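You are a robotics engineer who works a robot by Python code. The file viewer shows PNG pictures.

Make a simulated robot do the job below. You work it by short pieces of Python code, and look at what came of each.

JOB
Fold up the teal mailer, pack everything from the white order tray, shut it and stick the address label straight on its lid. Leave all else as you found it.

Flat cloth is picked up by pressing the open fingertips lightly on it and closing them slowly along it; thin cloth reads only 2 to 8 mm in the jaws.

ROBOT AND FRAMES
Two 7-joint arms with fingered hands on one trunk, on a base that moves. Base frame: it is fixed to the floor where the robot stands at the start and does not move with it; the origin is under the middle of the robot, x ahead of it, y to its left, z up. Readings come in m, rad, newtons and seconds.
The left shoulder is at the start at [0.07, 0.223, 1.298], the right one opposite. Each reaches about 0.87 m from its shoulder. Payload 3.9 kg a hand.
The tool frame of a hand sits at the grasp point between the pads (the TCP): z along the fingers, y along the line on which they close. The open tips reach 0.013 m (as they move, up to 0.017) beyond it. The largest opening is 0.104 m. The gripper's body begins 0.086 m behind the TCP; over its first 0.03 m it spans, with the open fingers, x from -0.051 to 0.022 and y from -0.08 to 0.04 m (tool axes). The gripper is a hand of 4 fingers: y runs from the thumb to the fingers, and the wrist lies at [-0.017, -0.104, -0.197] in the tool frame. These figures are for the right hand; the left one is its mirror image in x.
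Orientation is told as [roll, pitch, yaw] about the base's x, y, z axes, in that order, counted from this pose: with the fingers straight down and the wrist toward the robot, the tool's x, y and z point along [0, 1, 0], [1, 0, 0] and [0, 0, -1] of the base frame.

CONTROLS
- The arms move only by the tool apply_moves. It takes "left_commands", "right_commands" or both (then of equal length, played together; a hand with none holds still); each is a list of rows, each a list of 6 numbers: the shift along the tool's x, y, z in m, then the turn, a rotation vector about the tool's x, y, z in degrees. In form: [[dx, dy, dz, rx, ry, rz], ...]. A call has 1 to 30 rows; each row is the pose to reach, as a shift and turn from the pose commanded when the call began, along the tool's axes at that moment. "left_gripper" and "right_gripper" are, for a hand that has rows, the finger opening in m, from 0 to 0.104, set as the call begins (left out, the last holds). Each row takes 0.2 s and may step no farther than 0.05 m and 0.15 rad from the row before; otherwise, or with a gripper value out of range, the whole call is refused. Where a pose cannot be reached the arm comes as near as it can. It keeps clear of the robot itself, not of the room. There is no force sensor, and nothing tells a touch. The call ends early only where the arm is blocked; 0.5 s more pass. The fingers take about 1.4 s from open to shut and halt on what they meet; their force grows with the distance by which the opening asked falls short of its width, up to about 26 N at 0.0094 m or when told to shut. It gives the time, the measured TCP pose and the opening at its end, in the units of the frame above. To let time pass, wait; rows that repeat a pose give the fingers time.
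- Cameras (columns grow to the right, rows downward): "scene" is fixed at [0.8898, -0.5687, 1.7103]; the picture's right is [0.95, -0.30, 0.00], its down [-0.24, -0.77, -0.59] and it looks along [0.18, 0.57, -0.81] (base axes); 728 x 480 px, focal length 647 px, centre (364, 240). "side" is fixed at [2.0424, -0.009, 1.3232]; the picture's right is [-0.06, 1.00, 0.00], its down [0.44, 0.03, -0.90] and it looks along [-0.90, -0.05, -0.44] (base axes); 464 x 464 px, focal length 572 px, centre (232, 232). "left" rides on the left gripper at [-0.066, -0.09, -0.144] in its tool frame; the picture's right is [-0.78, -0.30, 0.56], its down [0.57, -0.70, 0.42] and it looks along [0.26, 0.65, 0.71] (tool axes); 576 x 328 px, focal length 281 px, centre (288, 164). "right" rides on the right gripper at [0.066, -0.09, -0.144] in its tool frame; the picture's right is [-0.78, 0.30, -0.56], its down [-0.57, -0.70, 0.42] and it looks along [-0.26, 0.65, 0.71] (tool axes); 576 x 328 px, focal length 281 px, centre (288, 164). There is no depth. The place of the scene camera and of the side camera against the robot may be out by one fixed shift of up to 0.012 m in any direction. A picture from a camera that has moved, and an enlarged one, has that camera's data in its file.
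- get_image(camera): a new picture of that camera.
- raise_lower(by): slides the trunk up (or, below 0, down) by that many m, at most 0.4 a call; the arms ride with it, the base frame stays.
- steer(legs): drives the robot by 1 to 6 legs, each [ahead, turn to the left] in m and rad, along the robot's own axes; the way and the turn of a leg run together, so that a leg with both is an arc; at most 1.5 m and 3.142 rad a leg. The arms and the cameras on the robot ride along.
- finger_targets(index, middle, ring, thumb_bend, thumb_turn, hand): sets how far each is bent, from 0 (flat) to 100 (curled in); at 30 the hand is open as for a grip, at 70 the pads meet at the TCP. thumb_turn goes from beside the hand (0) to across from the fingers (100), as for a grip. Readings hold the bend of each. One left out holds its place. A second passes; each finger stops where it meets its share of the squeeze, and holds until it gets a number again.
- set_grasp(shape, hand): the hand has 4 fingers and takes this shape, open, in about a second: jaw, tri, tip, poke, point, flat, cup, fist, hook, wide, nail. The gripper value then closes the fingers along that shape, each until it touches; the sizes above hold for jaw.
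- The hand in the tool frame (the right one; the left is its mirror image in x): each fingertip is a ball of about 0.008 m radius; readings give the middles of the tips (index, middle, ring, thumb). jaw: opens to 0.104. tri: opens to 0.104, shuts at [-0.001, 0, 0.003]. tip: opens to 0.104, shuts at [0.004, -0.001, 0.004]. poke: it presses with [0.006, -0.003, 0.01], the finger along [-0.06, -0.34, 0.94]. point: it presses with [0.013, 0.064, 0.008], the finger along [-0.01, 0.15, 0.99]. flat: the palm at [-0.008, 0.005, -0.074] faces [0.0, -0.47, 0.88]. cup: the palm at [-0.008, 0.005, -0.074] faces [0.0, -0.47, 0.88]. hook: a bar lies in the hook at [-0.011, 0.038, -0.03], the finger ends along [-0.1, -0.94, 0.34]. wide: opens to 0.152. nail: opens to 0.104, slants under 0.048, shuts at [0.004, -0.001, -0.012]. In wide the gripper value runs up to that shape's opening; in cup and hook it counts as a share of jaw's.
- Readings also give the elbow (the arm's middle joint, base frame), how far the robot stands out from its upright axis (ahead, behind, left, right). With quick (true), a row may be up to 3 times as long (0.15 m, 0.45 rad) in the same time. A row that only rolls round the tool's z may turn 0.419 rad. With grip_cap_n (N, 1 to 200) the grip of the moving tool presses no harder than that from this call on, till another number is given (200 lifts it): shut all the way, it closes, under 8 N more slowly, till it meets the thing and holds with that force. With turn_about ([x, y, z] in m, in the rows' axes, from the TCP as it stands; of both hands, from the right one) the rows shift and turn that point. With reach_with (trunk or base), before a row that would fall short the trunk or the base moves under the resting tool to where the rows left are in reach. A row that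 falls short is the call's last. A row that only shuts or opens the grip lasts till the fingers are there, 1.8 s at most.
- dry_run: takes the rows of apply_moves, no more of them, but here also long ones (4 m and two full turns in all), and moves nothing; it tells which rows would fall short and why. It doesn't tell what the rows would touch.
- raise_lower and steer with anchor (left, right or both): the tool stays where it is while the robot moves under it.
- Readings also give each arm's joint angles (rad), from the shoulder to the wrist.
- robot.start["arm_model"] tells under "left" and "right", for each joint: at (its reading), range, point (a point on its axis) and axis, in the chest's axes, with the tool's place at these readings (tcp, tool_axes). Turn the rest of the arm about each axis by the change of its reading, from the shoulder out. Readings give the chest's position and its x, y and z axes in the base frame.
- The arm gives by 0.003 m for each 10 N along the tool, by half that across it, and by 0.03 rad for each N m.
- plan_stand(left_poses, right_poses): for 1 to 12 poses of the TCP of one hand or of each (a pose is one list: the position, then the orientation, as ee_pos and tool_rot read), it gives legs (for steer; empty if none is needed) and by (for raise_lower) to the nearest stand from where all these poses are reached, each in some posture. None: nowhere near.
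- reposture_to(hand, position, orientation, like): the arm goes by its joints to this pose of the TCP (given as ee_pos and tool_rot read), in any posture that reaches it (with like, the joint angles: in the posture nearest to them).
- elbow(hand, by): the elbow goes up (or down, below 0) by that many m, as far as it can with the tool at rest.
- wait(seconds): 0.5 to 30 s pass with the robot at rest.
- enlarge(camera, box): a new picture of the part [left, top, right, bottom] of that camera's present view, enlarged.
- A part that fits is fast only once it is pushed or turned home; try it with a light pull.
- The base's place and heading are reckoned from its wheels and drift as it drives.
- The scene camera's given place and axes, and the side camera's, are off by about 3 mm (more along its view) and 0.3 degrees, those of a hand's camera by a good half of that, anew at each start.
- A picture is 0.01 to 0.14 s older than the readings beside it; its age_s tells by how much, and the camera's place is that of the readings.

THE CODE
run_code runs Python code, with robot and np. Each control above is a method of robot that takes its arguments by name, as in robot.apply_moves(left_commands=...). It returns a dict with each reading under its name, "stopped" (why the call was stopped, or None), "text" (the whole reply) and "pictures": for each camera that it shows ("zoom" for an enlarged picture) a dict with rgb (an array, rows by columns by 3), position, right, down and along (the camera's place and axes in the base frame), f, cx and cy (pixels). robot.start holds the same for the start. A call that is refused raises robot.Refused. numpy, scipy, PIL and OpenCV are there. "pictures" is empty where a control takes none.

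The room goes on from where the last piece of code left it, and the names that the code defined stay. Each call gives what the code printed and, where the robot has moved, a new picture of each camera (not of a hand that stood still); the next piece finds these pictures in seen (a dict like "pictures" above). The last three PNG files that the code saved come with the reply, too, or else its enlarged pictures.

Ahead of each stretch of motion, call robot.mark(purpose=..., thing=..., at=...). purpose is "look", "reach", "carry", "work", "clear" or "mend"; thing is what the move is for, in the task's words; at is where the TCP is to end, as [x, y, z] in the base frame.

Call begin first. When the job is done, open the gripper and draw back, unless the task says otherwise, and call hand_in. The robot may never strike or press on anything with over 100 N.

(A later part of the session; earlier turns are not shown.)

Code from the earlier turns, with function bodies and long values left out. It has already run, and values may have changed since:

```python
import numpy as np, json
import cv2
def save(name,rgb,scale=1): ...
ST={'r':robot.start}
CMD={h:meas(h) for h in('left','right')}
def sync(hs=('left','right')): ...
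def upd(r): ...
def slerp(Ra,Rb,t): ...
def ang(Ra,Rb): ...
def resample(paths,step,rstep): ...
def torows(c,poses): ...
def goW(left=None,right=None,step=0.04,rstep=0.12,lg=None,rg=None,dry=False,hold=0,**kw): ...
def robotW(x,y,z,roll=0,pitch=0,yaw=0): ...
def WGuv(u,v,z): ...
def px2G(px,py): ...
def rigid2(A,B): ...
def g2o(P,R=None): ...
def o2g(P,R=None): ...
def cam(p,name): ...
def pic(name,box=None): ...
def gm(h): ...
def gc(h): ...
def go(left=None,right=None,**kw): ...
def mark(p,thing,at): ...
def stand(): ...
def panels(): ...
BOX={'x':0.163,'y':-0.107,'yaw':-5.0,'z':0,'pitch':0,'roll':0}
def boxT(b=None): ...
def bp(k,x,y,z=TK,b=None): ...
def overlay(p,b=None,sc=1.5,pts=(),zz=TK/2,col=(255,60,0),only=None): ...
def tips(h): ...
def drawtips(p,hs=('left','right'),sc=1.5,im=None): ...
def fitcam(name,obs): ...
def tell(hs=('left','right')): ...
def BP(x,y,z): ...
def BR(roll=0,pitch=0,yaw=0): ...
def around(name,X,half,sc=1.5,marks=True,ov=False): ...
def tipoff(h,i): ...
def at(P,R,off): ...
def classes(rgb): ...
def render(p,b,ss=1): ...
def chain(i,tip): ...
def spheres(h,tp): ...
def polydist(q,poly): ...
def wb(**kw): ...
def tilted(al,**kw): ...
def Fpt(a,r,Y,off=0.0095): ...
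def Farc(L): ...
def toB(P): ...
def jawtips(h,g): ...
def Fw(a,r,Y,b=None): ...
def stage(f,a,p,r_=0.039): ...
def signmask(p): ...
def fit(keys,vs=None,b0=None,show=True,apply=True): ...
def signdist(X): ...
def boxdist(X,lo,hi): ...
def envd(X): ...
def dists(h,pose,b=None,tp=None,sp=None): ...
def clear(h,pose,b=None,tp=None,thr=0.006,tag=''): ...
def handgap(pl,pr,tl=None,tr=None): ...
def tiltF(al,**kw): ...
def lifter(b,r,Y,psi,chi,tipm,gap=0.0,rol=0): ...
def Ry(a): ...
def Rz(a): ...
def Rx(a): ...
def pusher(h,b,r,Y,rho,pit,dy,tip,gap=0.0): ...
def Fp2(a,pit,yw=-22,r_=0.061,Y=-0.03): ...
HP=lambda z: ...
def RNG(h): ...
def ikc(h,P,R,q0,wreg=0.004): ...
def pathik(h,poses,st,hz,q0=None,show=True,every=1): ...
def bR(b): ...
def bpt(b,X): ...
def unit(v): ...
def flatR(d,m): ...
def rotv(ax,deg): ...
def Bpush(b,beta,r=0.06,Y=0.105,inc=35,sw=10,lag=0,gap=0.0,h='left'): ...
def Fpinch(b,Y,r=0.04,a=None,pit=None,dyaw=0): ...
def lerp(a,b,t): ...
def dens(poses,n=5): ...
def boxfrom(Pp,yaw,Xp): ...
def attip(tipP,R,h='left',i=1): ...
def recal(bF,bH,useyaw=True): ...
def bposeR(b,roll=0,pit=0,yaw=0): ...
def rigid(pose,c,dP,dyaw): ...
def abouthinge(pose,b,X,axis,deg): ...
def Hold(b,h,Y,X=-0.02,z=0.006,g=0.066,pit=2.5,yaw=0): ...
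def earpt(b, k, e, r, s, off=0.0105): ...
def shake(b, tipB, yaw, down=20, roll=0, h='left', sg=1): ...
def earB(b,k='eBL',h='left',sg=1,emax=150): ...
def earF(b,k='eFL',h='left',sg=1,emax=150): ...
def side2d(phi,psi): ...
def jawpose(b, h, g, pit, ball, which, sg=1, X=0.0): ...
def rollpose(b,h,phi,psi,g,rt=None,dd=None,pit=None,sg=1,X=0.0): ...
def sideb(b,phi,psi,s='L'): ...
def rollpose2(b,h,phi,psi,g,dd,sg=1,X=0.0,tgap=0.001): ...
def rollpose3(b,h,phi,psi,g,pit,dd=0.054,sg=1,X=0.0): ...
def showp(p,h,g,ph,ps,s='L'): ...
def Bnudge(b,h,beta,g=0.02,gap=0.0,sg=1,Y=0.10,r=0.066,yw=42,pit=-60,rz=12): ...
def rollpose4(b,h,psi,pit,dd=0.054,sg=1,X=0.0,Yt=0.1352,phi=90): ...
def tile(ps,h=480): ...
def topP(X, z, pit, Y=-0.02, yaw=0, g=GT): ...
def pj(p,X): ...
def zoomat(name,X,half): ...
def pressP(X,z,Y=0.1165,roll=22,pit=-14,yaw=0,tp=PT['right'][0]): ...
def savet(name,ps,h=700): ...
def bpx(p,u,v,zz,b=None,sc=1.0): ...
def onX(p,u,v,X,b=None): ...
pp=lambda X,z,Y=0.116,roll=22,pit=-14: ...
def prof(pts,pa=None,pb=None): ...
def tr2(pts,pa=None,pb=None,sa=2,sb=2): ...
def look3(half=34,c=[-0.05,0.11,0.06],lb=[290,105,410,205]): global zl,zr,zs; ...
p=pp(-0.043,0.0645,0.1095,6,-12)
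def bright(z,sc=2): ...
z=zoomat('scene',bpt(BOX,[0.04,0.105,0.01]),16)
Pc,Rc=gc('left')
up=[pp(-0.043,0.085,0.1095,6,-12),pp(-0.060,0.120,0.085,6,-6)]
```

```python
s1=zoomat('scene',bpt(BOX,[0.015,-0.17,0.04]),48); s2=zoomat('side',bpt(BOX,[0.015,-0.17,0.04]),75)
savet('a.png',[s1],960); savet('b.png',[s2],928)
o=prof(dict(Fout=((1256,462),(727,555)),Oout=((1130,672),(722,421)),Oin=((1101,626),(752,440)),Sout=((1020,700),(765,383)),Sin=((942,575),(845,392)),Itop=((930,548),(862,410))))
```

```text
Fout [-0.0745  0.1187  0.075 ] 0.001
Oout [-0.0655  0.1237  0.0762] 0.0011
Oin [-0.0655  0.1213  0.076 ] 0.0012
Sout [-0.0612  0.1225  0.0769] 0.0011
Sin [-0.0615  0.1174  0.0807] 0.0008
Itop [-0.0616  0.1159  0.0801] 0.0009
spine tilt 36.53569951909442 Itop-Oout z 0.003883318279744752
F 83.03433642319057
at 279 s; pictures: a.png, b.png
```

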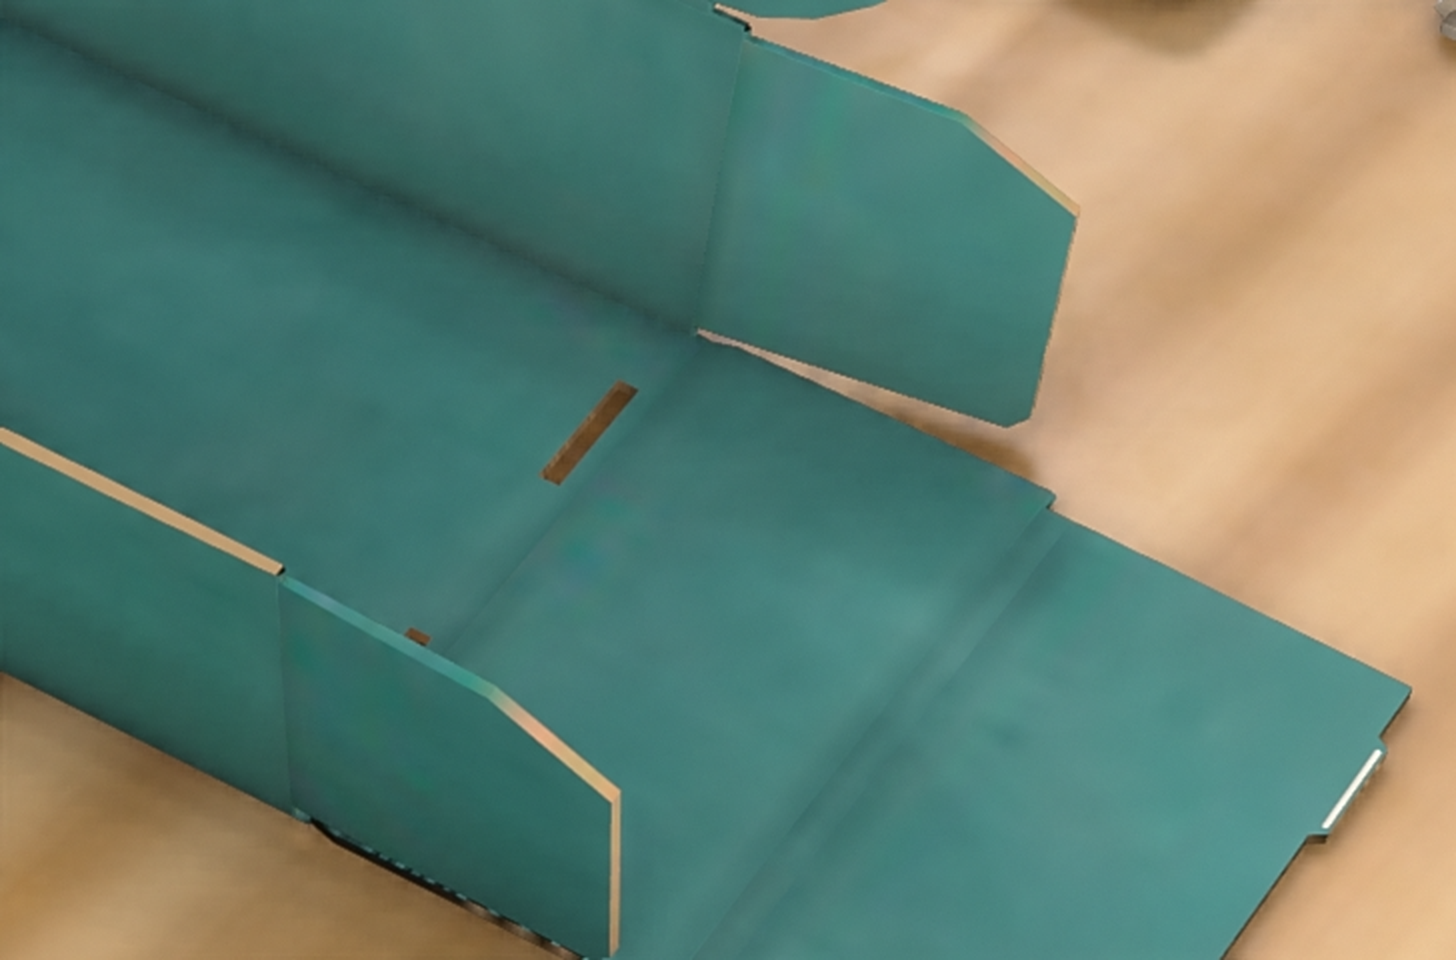

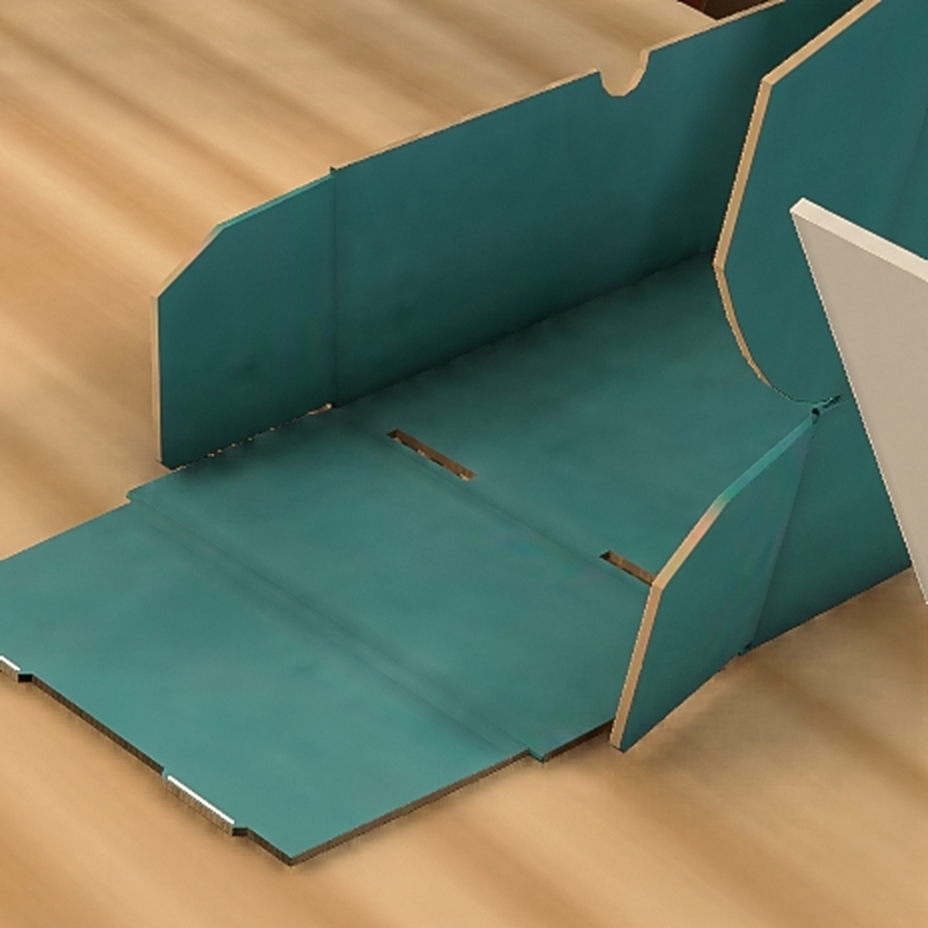

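```python
o2=tr2(dict(BtipTop=((1075,219),(652,585)),BtipBot=((1029,419),(610,740)),FtipTop=((611,801),(151,297)),FtipBot=((610,955),(157,461)),ocB=((1055,497),(542,757)),slot=((540,475),(609,550)),Ftop=((277,574),(330,168)),Btop=((746,25),(816,410)),Bbot=((697,331),(752,645))))
for w,s in (('B',1),('F',-1)):
    d=o2[w+'tipTop']-o2[w+'tipBot']; print(w,90-s*np.degrees(np.arctan2(d[0],d[2])))
d=o2['Btop']-o2['Bbot']; print(90-np.degrees(np.arctan2(d[0],d[2])), o2['Btop']-o2['Ftop'])
b0=dict(BOX); b0.update(x=BOX['x']-0.001,y=BOX['y']+0.008,B=84.5)
bb=fit(['x','y','yaw','lid','tuck','eBR'],b0=b0,apply=False)
print(np.round(toB(bp('tuck',0.0723+0.0753+0.141+0.068,0,0.0015,bb)),4))
```

```text
BtipTop [ 0.0933 -0.1965  0.0566] 0.0001
BtipBot [ 0.0878 -0.1961  0.0083] 0.0004
FtipTop [-0.0768 -0.1954  0.0574] 0.0002
FtipBot [-0.0703 -0.195   0.0083] 0.0
ocB [ 0.0776 -0.2078  0.0023] 0.0003
slot [ 0.0281 -0.1231  0.0037] 0.0
Ftop [-0.0777 -0.1276  0.0759] 0.0001
Btop [ 0.0855 -0.1291  0.0771] 0.0001
Bbot [ 0.0785 -0.1288  0.0033] 0.0006
B 83.46922559052163
F 82.3824213616367
84.55668152659513 [ 0.1632 -0.0015  0.0012]
fit {'x': -0.1193, 'y': 0.0058, 'yaw': 94.3751, 'lid': -1.0292, 'tuck': -1.0293, 'eBR': -8.9163} cost 2705 -> 1285
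[ 0.1142 -0.0059  0.2839]
at 279 s; pictures: a.png, b.png
```

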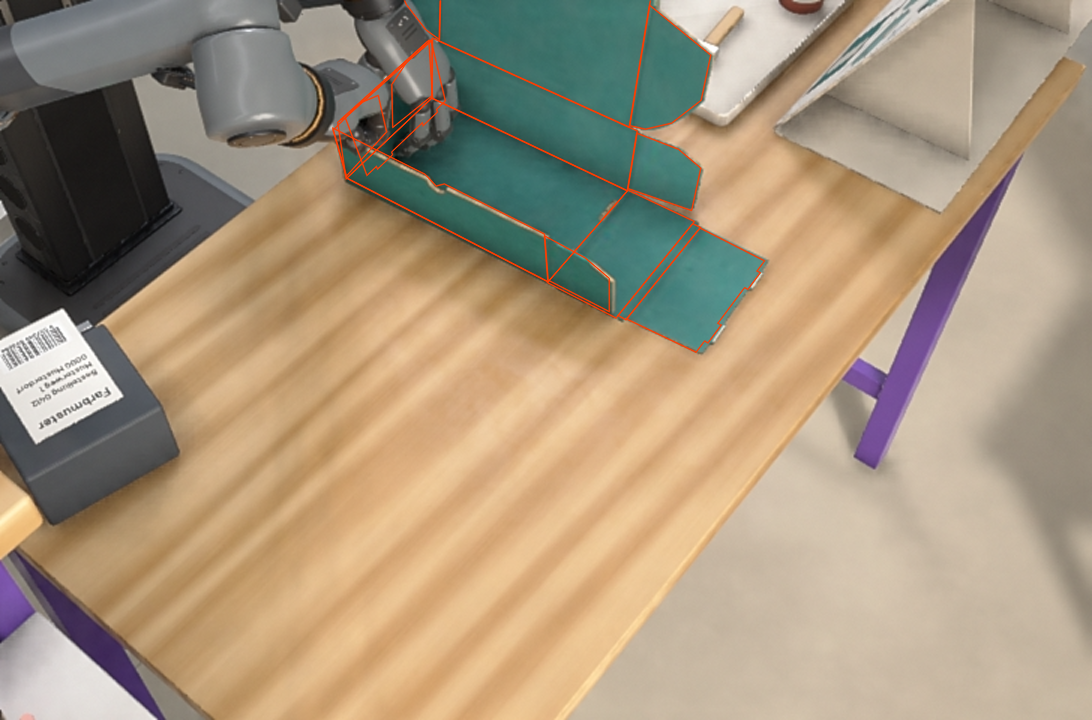

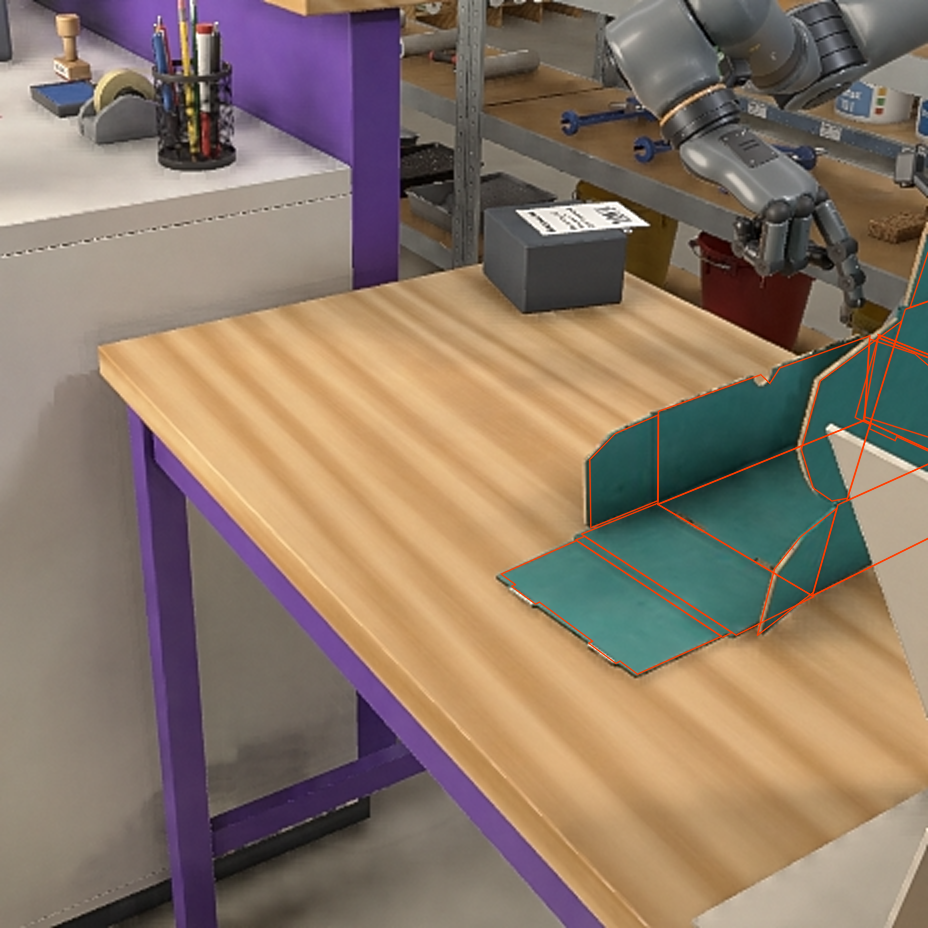

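```python
c=bpt(BOX,[0.0073,-0.0035,0]); BOX.update(x=c[0],y=c[1],yaw=95.65,F=83,B=84,lid=-0.5,tuck=-1,eBR=-9,sL=54,iL=113); b=dict(BOX)
print(np.round(toB(bp('tuck',0.0723+0.0753+0.141+0.068,0,0.0015,b)),4),[np.round(toB(t),4) for t in tips('left')])
hk=lambda X,z,Y=0.0: pp(X,z,Y,0,-5)
pth=[pp(-0.03,0.26,0.03,3,-5),hk(0.04,0.315),hk(0.125,0.312),hk(0.125,0.268),hk(0.04,0.260)]
for p in dens([gc('right')]+pth,2):
    print(np.round(p[0],3),handgap(gm('left'),p),end=' '); clear('right',p,b,thr=0.008)
_=pathik('right',dens([gc('right')]+pth,2),stand(),ST['r']['chest position'][2],every=2)
b2=dict(b); b2.update(B=91.5,lid=14,tuck=2); clear('left',gm('left'),b2,thr=0.02)
```

```text
[0.105  0.     0.2839] [array([-0.0185,  0.0945,  0.0201]), array([0.0012, 0.094 , 0.0195]), array([0.0223, 0.0945, 0.0245]), array([-0.0122,  0.1358,  0.0367])]
[-0.181 -0.134  0.913] (0.03, 'palm', 'idx2')  right 
[-0.154 -0.113  0.983] (0.044, 'palm', 'idxT')  right 
[-0.127 -0.091  1.054] (0.07, 'wrist', 'idxT')  right 
[-0.115 -0.055  1.082] (0.084, 'wrist', 'idxT')  right 
[-0.104 -0.018  1.11 ] (0.111, 'wrist', 'idxT')  right 
[-0.108  0.024  1.108] (0.117, 'wrist', 'thT')  right 
[-0.112  0.066  1.107] (0.129, 'wrist', 'th2')  right 
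[-0.112  0.066  1.085] (0.119, 'wrist', 'th2')  right 
[-0.112  0.066  1.063] (0.111, 'wrist', 'th2')  right tuck/idx2:6 tuck/idx3:6 tuck/thT:8
[-0.108  0.024  1.059] (0.099, 'wrist', 'th2')  right 
[-0.104 -0.018  1.055] (0.092, 'wrist', 'thT')  right 
r 0 [-0.181 -0.134  0.913] e 0.0000 q [ 0.86  0.68 -0.53  1.47  1.69 -1.55 -0.9 ] mg 0.46(6) elb [-0.45 -0.39  1.04] wr [-0.13 -0.25  1.09]
r 2 [-0.127 -0.091  1.054] e 0.0000 q [ 1.26  0.6  -0.56  1.19  1.75 -1.64 -0.84] mg 0.37(6) elb [-0.4  -0.34  1.13] wr [-0.09 -0.21  1.24]
r 4 [-0.104 -0.018  1.11 ] e 0.0000 q [ 1.51  0.43 -0.63  0.91  1.73 -1.6  -0.86] mg 0.41(6) elb [-0.38 -0.27  1.18] wr [-0.07 -0.14  1.3 ]
r 6 [-0.112  0.066  1.107] e 0.0000 q [ 1.62  0.26 -0.69  0.75  1.72 -1.51 -0.85] mg 0.50(6) elb [-0.38 -0.21  1.2 ] wr [-0.08 -0.05  1.29]
r 8 [-0.112  0.066  1.063] e 0.0000 q [ 1.52  0.28 -0.73  0.84  1.71 -1.45 -0.85] mg 0.56(6) elb [-0.38 -0.22  1.17] wr [-0.08 -0.05  1.25]
r 10 [-0.104 -0.018  1.055] e 0.0000 q [ 1.41  0.47 -0.71  1.    1.77 -1.5  -0.89] mg 0.50(6) elb [-0.38 -0.29  1.16] wr [-0.07 -0.14  1.24]
 left base/idx2:18 base/idx3:13 base/idxT:9 base/mid2:14 base/mid3:11 base/midT:9 base/ring2:19 base/ring3:17 base/ringT:14 lid/palm:10 lid/wrist:-3 tuck/wrist:-3 eFL/idxT:18 eFL/midT:19 eFL/th1:12 eFL/th2:3 eFL/th3:5 eFL/thT:4 eBL/midT:18 eBL/ringT:18 eBL/th2:11 eBL/th3:12 eBL/thT:12 oL/idxT:18 oL/midT:18 oL/ringT:18 oL/th1:4 oL/th2:2 oL/th3:5 oL/thT:4 sL/th1:4 sL/th2:3 sL/th3:16 iL/idx2:11 iL/idx3:3 iL/idxT:-4 iL/mid2:12 iL/mid3:4 iL/midT:-3 iL/ring2:12 iL/ring3:4 iL/ringT:-3 iL/th1:8 iL/th2:9 iL/th3:17 dL/palm:9 dL/wrist:-6 table/idx3:16 table/idxT:12 table/mid2:17 table/mid3:14 table/midT:12 table/ring3:20 table/ringT:17
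at 279 s; pictures: none, as the robot has not moved
```

```python
Pc,Rc=gc('left')
pinP=np.array([Pc[0],Pc[1],0.8227])
pth=[pp(-0.03,0.24,0.03,3,-5),hk(0.04,0.312),hk(0.126,0.306),hk(0.126,0.268)]
mark('mend','back wall of the mailer',hk(0.048,0.262)[0])
r=go(left=[(pinP,Rc)],right=pth,lg=0.052,step=0.03)
r=go(right=[hk(0.048,0.262)],step=0.014)
tell(); print([np.round(toB(t),4) for t in tips('left')],np.round(toB(tips('right')[0]),4))
def lookR():
    global s1,s2
    s1=zoomat('scene',bpt(BOX,[0.008,-0.168,0.04]),48); s2=zoomat('side',bpt(BOX,[0.008,-0.168,0.04]),75)
    savet('a.png',[s1],960); savet('b.png',[s2],928)
lookR()
```

```text
left P [-0.2328 -0.0189  0.8268] rpy [-0.1 18.3  8.6] err mm [2.4 1.7 4.1] gap 0.0512 bend [50.0, 50.0, 50.0, 50.0, 100.0] q [ 0.56  0.22 -0.71  1.74  0.28 -1.8   1.03] elb [-0.51  0.21  0.92]
right P [-0.1022 -0.0077  1.0573] rpy [ 0.1 -4.5 95.8] err mm [2.2 2.7 0.3] gap 0.0 bend [29.0, 100.0, 100.0, 100.0, 87.0] q [ 1.38  0.35 -0.52  0.95  1.56 -1.6  -0.88] elb [-0.38 -0.26  1.14]
t 283.7 chest z 1.1541
[array([-0.0188,  0.0852,  0.0113]), array([0.0011, 0.085 , 0.0116]), array([0.0224, 0.0855, 0.0145]), array([-0.0132,  0.1502,  0.0342])] [ 0.0494 -0.0019  0.2615]
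at 284 s; pictures: scene, right, left, side, a.png, b.png
```

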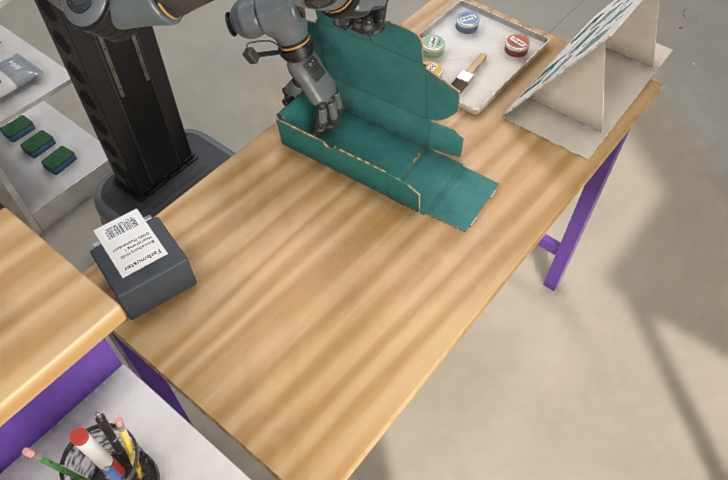

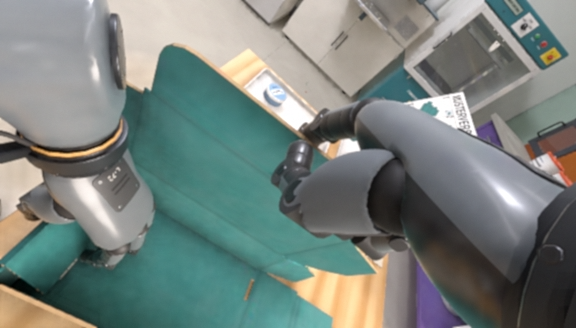

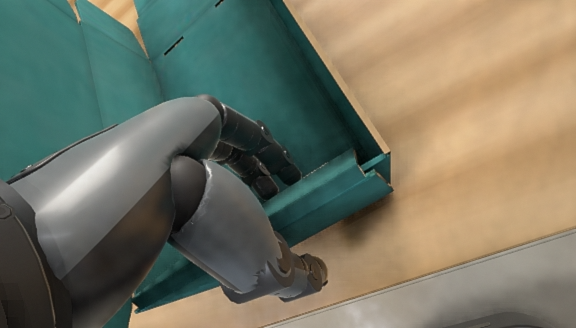

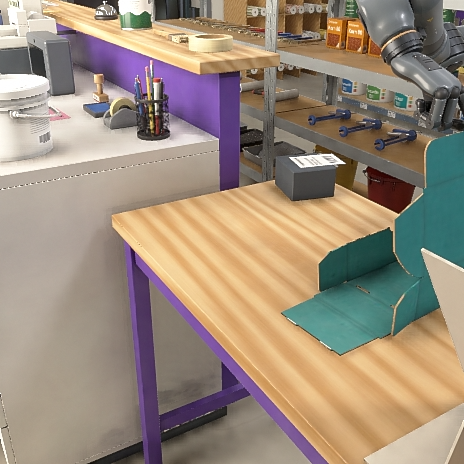

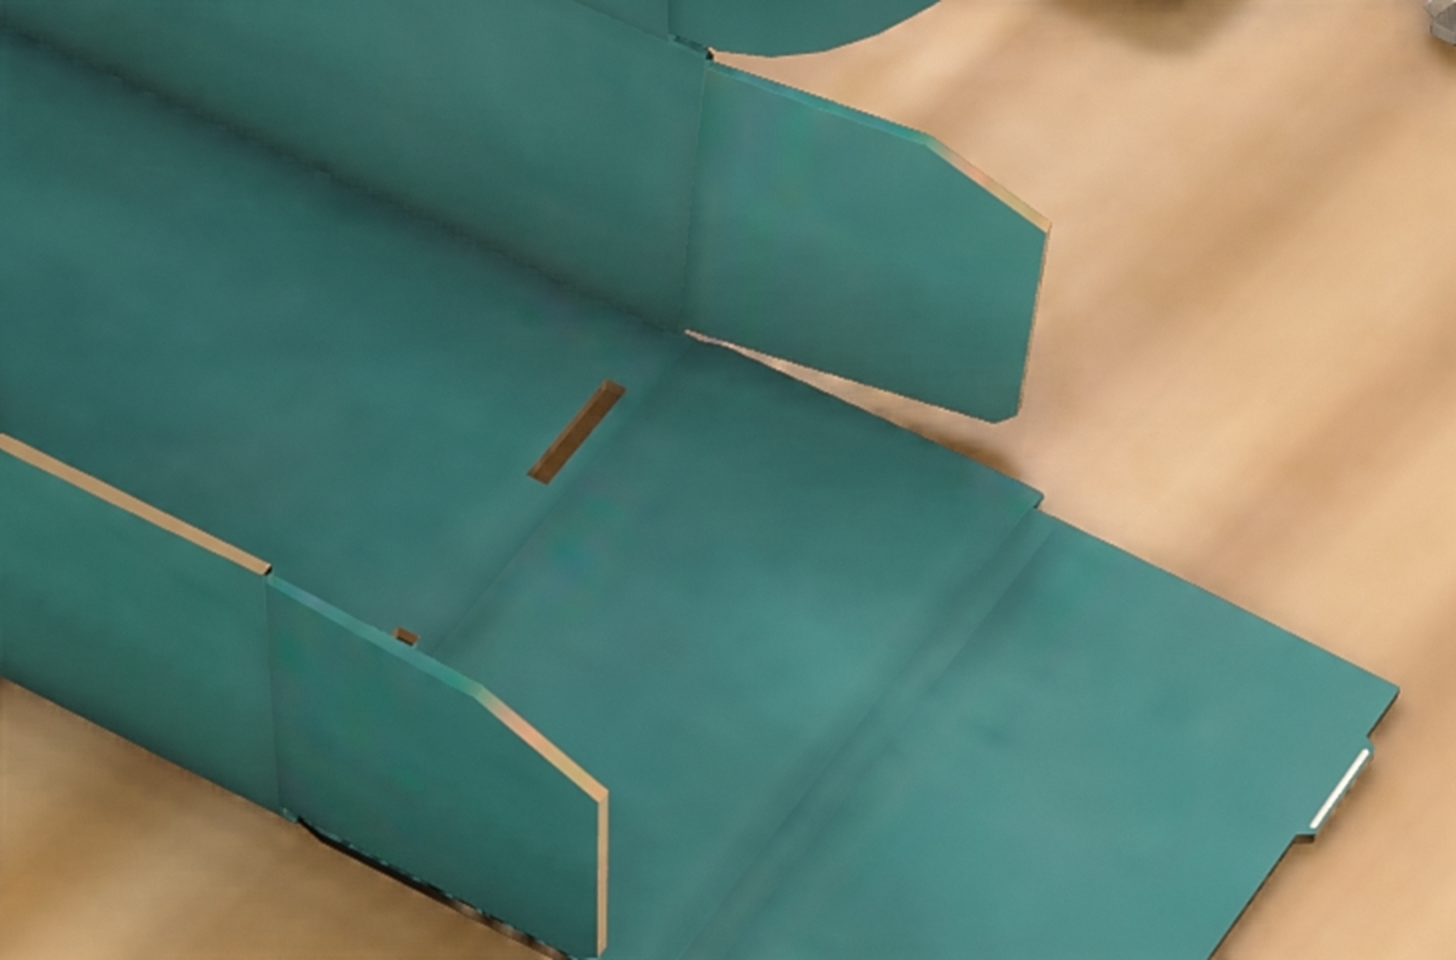

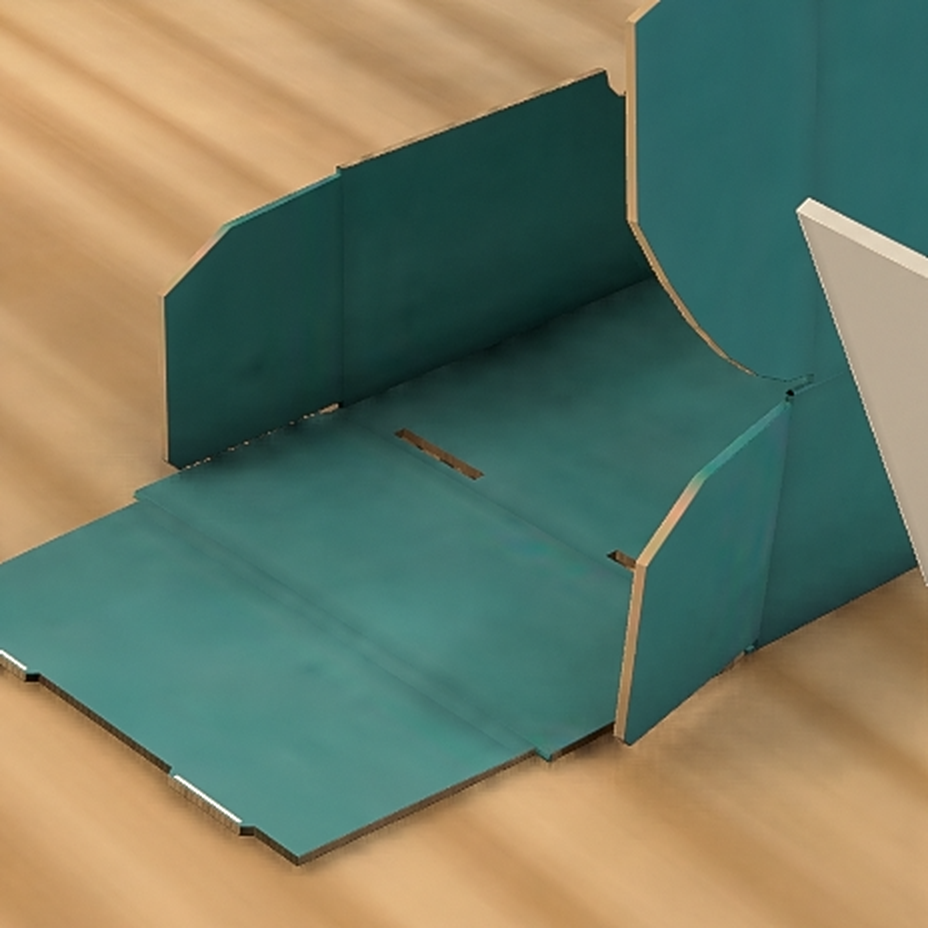

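```python
def walls(Bt,Bb,Ft=None,Fb=None):
    p=dict(BtipTop=Bt,BtipBot=Bb)
    if Ft: p.update(FtipTop=Ft,FtipBot=Fb)
    o2=tr2(p)
    for w,s in (('B',1),('F',-1)):
        if w+'tipTop' in o2: d=o2[w+'tipTop']-o2[w+'tipBot']; print(w,90-s*np.degrees(np.arctan2(d[0],d[2])))
walls(((1046,233),(635,565)),((1017,414),(615,734)))
o2=tr2(dict(Ftop=((264,574),(337,167)),Btop=((710,54),(790,394)),Bbot=((685,331),(758,645))))
zl=pic('left',[330,115,440,205]); savet('a.png',[zl],984); savet('b.png',[pic('left',[110,240,220,328])],984)
print(onX(zl,1100/3,640/3,-0.0735))
```

```text
BtipTop [ 0.08   -0.1922  0.0585] 0.0001
BtipBot [ 0.0811 -0.1918  0.0098] 0.0002
B 91.24618749506729
Ftop [-0.0844 -0.1241  0.0759] 0.0
Btop [ 0.0695 -0.125   0.0772] 0.0001
Bbot [ 0.0718 -0.1246  0.0032] 0.0005
[-0.0735  0.1774  0.3524]
at 284 s; pictures: a.png, b.png
```

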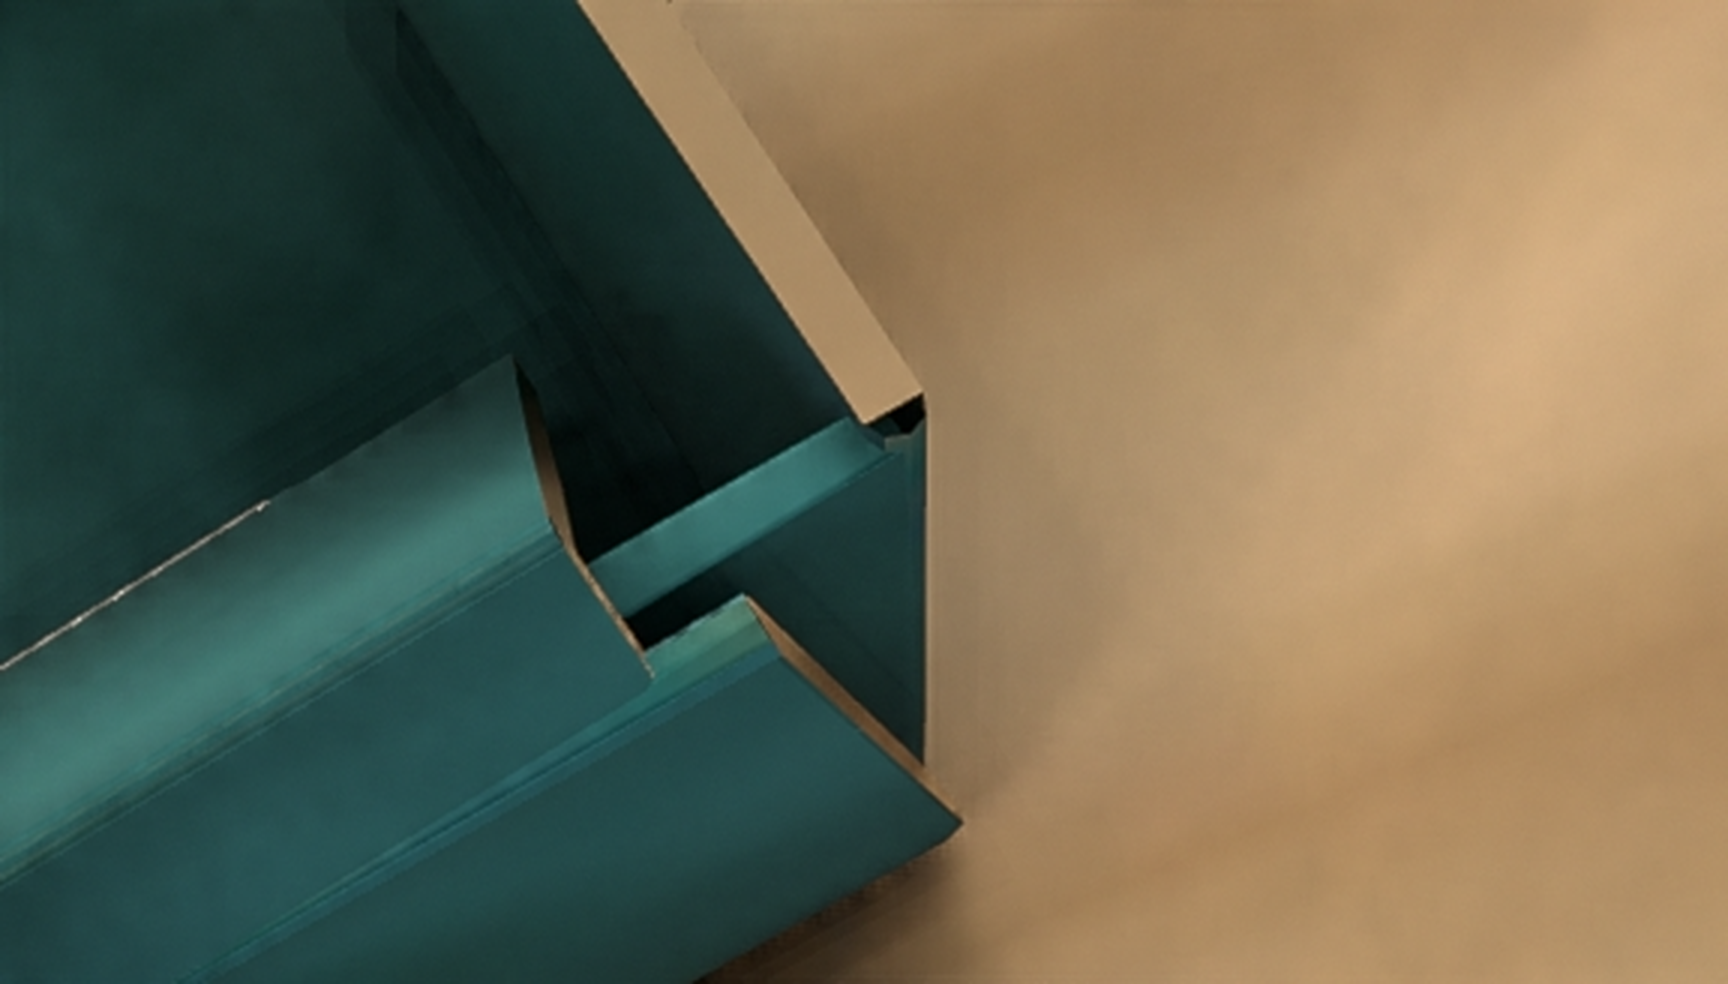

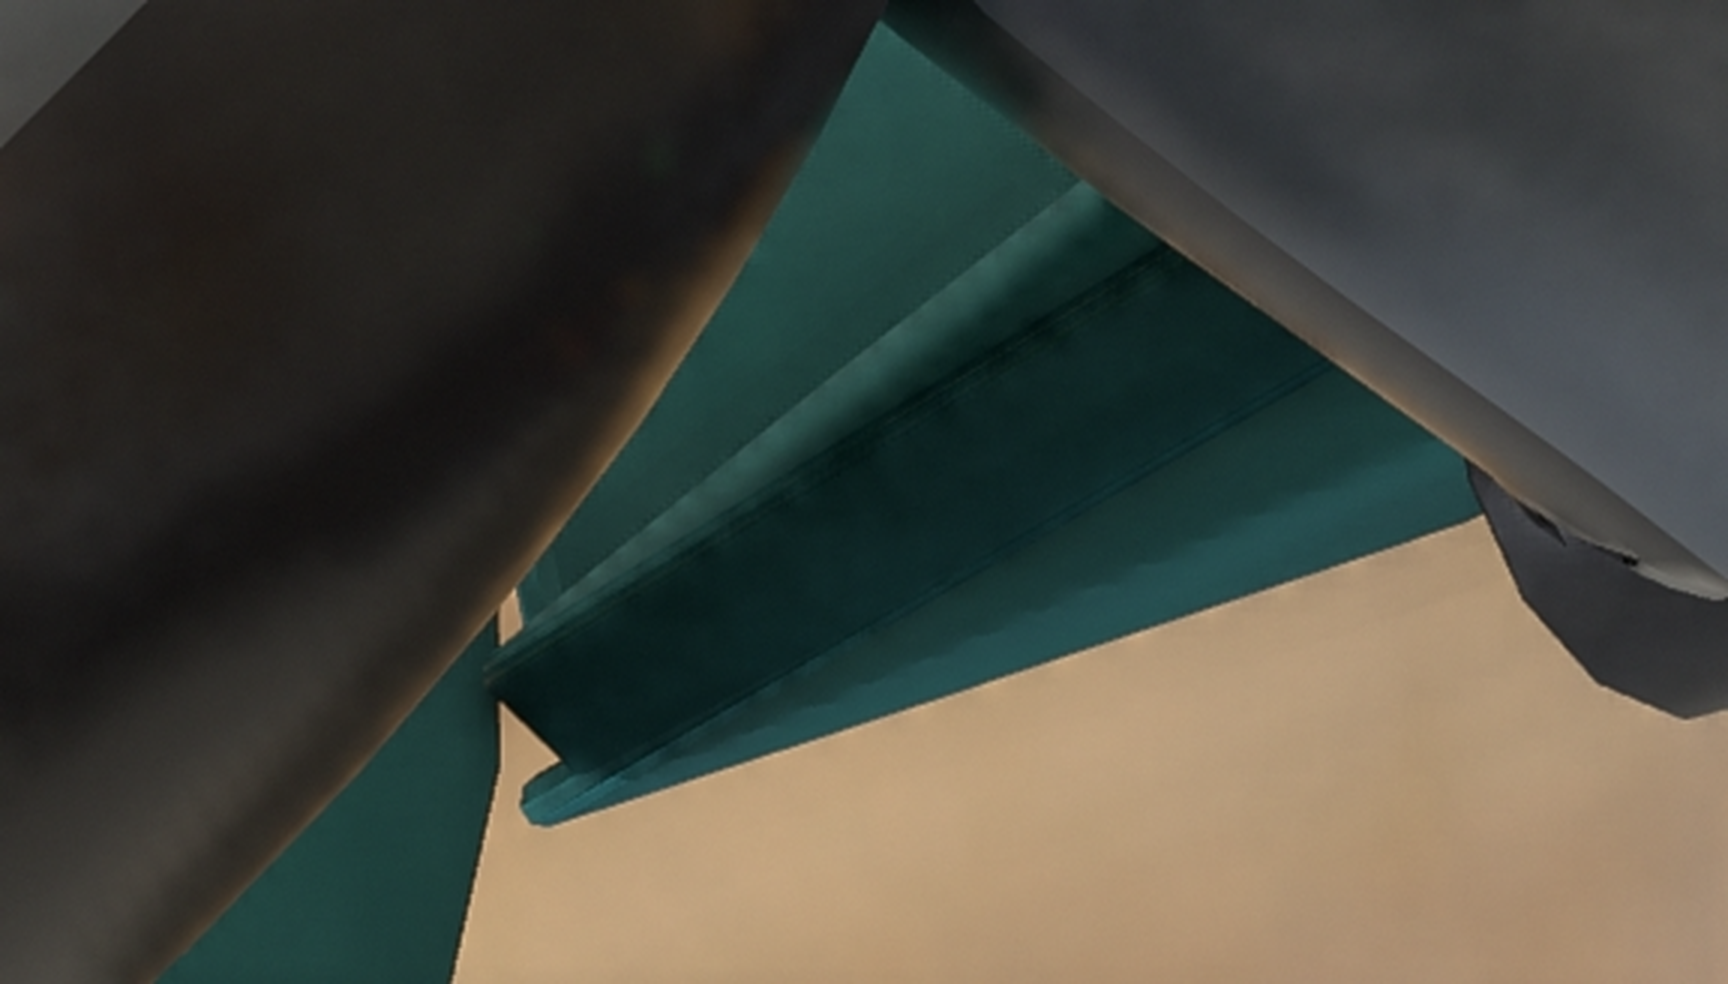

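```python
Xo=bpx(zl,778/3,655/3,0.076); print(Xo)
Xp=Xo[0]-0.0035
pth=[hk(0.046,0.296),pp(-0.02,0.275,0.025,4,-4),pp(-0.100,0.115,0.092,13,-1),pp(-0.098,0.064,0.100,14,0),pp(Xp-0.006,0.062,0.100,14,0),pp(Xp,0.062,0.100,14,0)]
for p in dens([gc('right')]+pth[:4],3): print(handgap(gm('left'),p),end=' ')
def rawgo(left=None,right=None,**kw):
    a={}
    if left is not None: a['left_commands']=torows(CMD['left'],[g2o(*w) for w in left])
    if right is not None: a['right_commands']=torows(CMD['right'],[g2o(*w) for w in right])
    r=upd(robot.apply_moves(**a,**kw))
    if r.get('stopped'): print(r['text'][-500:]); sync([h for h,w in (('left',left),('right',right)) if w is not None]); return r
    if left is not None: CMD['left']=g2o(*left[-1])
    if right is not None: CMD['right']=g2o(*right[-1])
    return r
def seg(a,b_,n): return [lerp(a,b_,t) for t in np.linspace(0,1,n+1)[1:]]
rows=[pth[0]]+seg(pth[0],pth[1],2)+seg(pth[1],pth[2],5)+seg(pth[2],pth[3],2)+[pth[4],pth[5]]
print([round(float(np.linalg.norm(a[0]-b_[0])),3) for a,b_ in zip([gc('right')]+rows[:-1],rows)])
mark('mend','front wall of the mailer',pth[-1][0])
r=rawgo(right=rows)
Pc,Rc=gc('left')
mark('work','left inner wall of the mailer',Pc+[0,0,0.004])
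lr=[(Pc,Rc),(Pc+[-0.001,0,0.002],Rc),(Pc+[-0.002,0,0.004],Rc)]
r=rawgo(left=lr+[lr[-1]]*2,left_gripper=0.0,grip_cap_n=200)
tell(); print([np.round(toB(t),4) for t in tips('left')],np.round(toB(tips('right')[0]),4))
lookR(); zl=pic('left',[290,105,410,205]); zr=zoomat('right',bpt(BOX,[-0.06,0.115,0.055]),34); savet('c.png',[zl,zr],984)
```

```text
[-0.0731  0.1275  0.076 ]
(0.097, 'wrist', 'thT') (0.1, 'wrist', 'thT') (0.104, 'wrist', 'thT') (0.109, 'wrist', 'thT') (0.097, 'wrist', 'idxT') (0.086, 'wrist', 'idxT') (0.079, 'wrist', 'idxT') (0.06, 'wrist', 'idxT') (0.049, 'palm', 'idxT') (0.059, 'cam', 'idx1') (0.06, 'palm', 'idx2') (0.062, 'palm', 'idx2') (0.064, 'palm', 'idx1') [0.034, 0.037, 0.037, 0.038, 0.038, 0.038, 0.038, 0.038, 0.025, 0.025, 0.016, 0.006]
left P [-0.2344 -0.0189  0.8265] rpy [ 0.2 18.7  8.8] err mm [ 2.8  1.7 -0.2] gap 0.0165 bend [67.0, 66.0, 62.0, 65.0, 100.0] q [ 0.56  0.22 -0.71  1.75  0.28 -1.81  1.04] elb [-0.51  0.21  0.92]
right P [-0.1912 -0.1434  0.8591] rpy [14.2  0.1 95.8] err mm [ 0.9  1.1 -0.3] gap 0.0 bend [28.0, 100.0, 100.0, 100.0, 87.0] q [ 0.85  0.57 -0.55  1.33  1.58 -1.66 -0.9 ] elb [-0.45 -0.37  1.02]
t 288.7 chest z 1.1546
[array([-0.0182,  0.1061,  0.0185]), array([0.0003, 0.1039, 0.0187]), array([0.0206, 0.1012, 0.0203]), array([-0.011 ,  0.1252,  0.0279])] [-0.0743  0.0997  0.0611]
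at 289 s; pictures: scene, right, left, side, a.png, b.png, c.png
```

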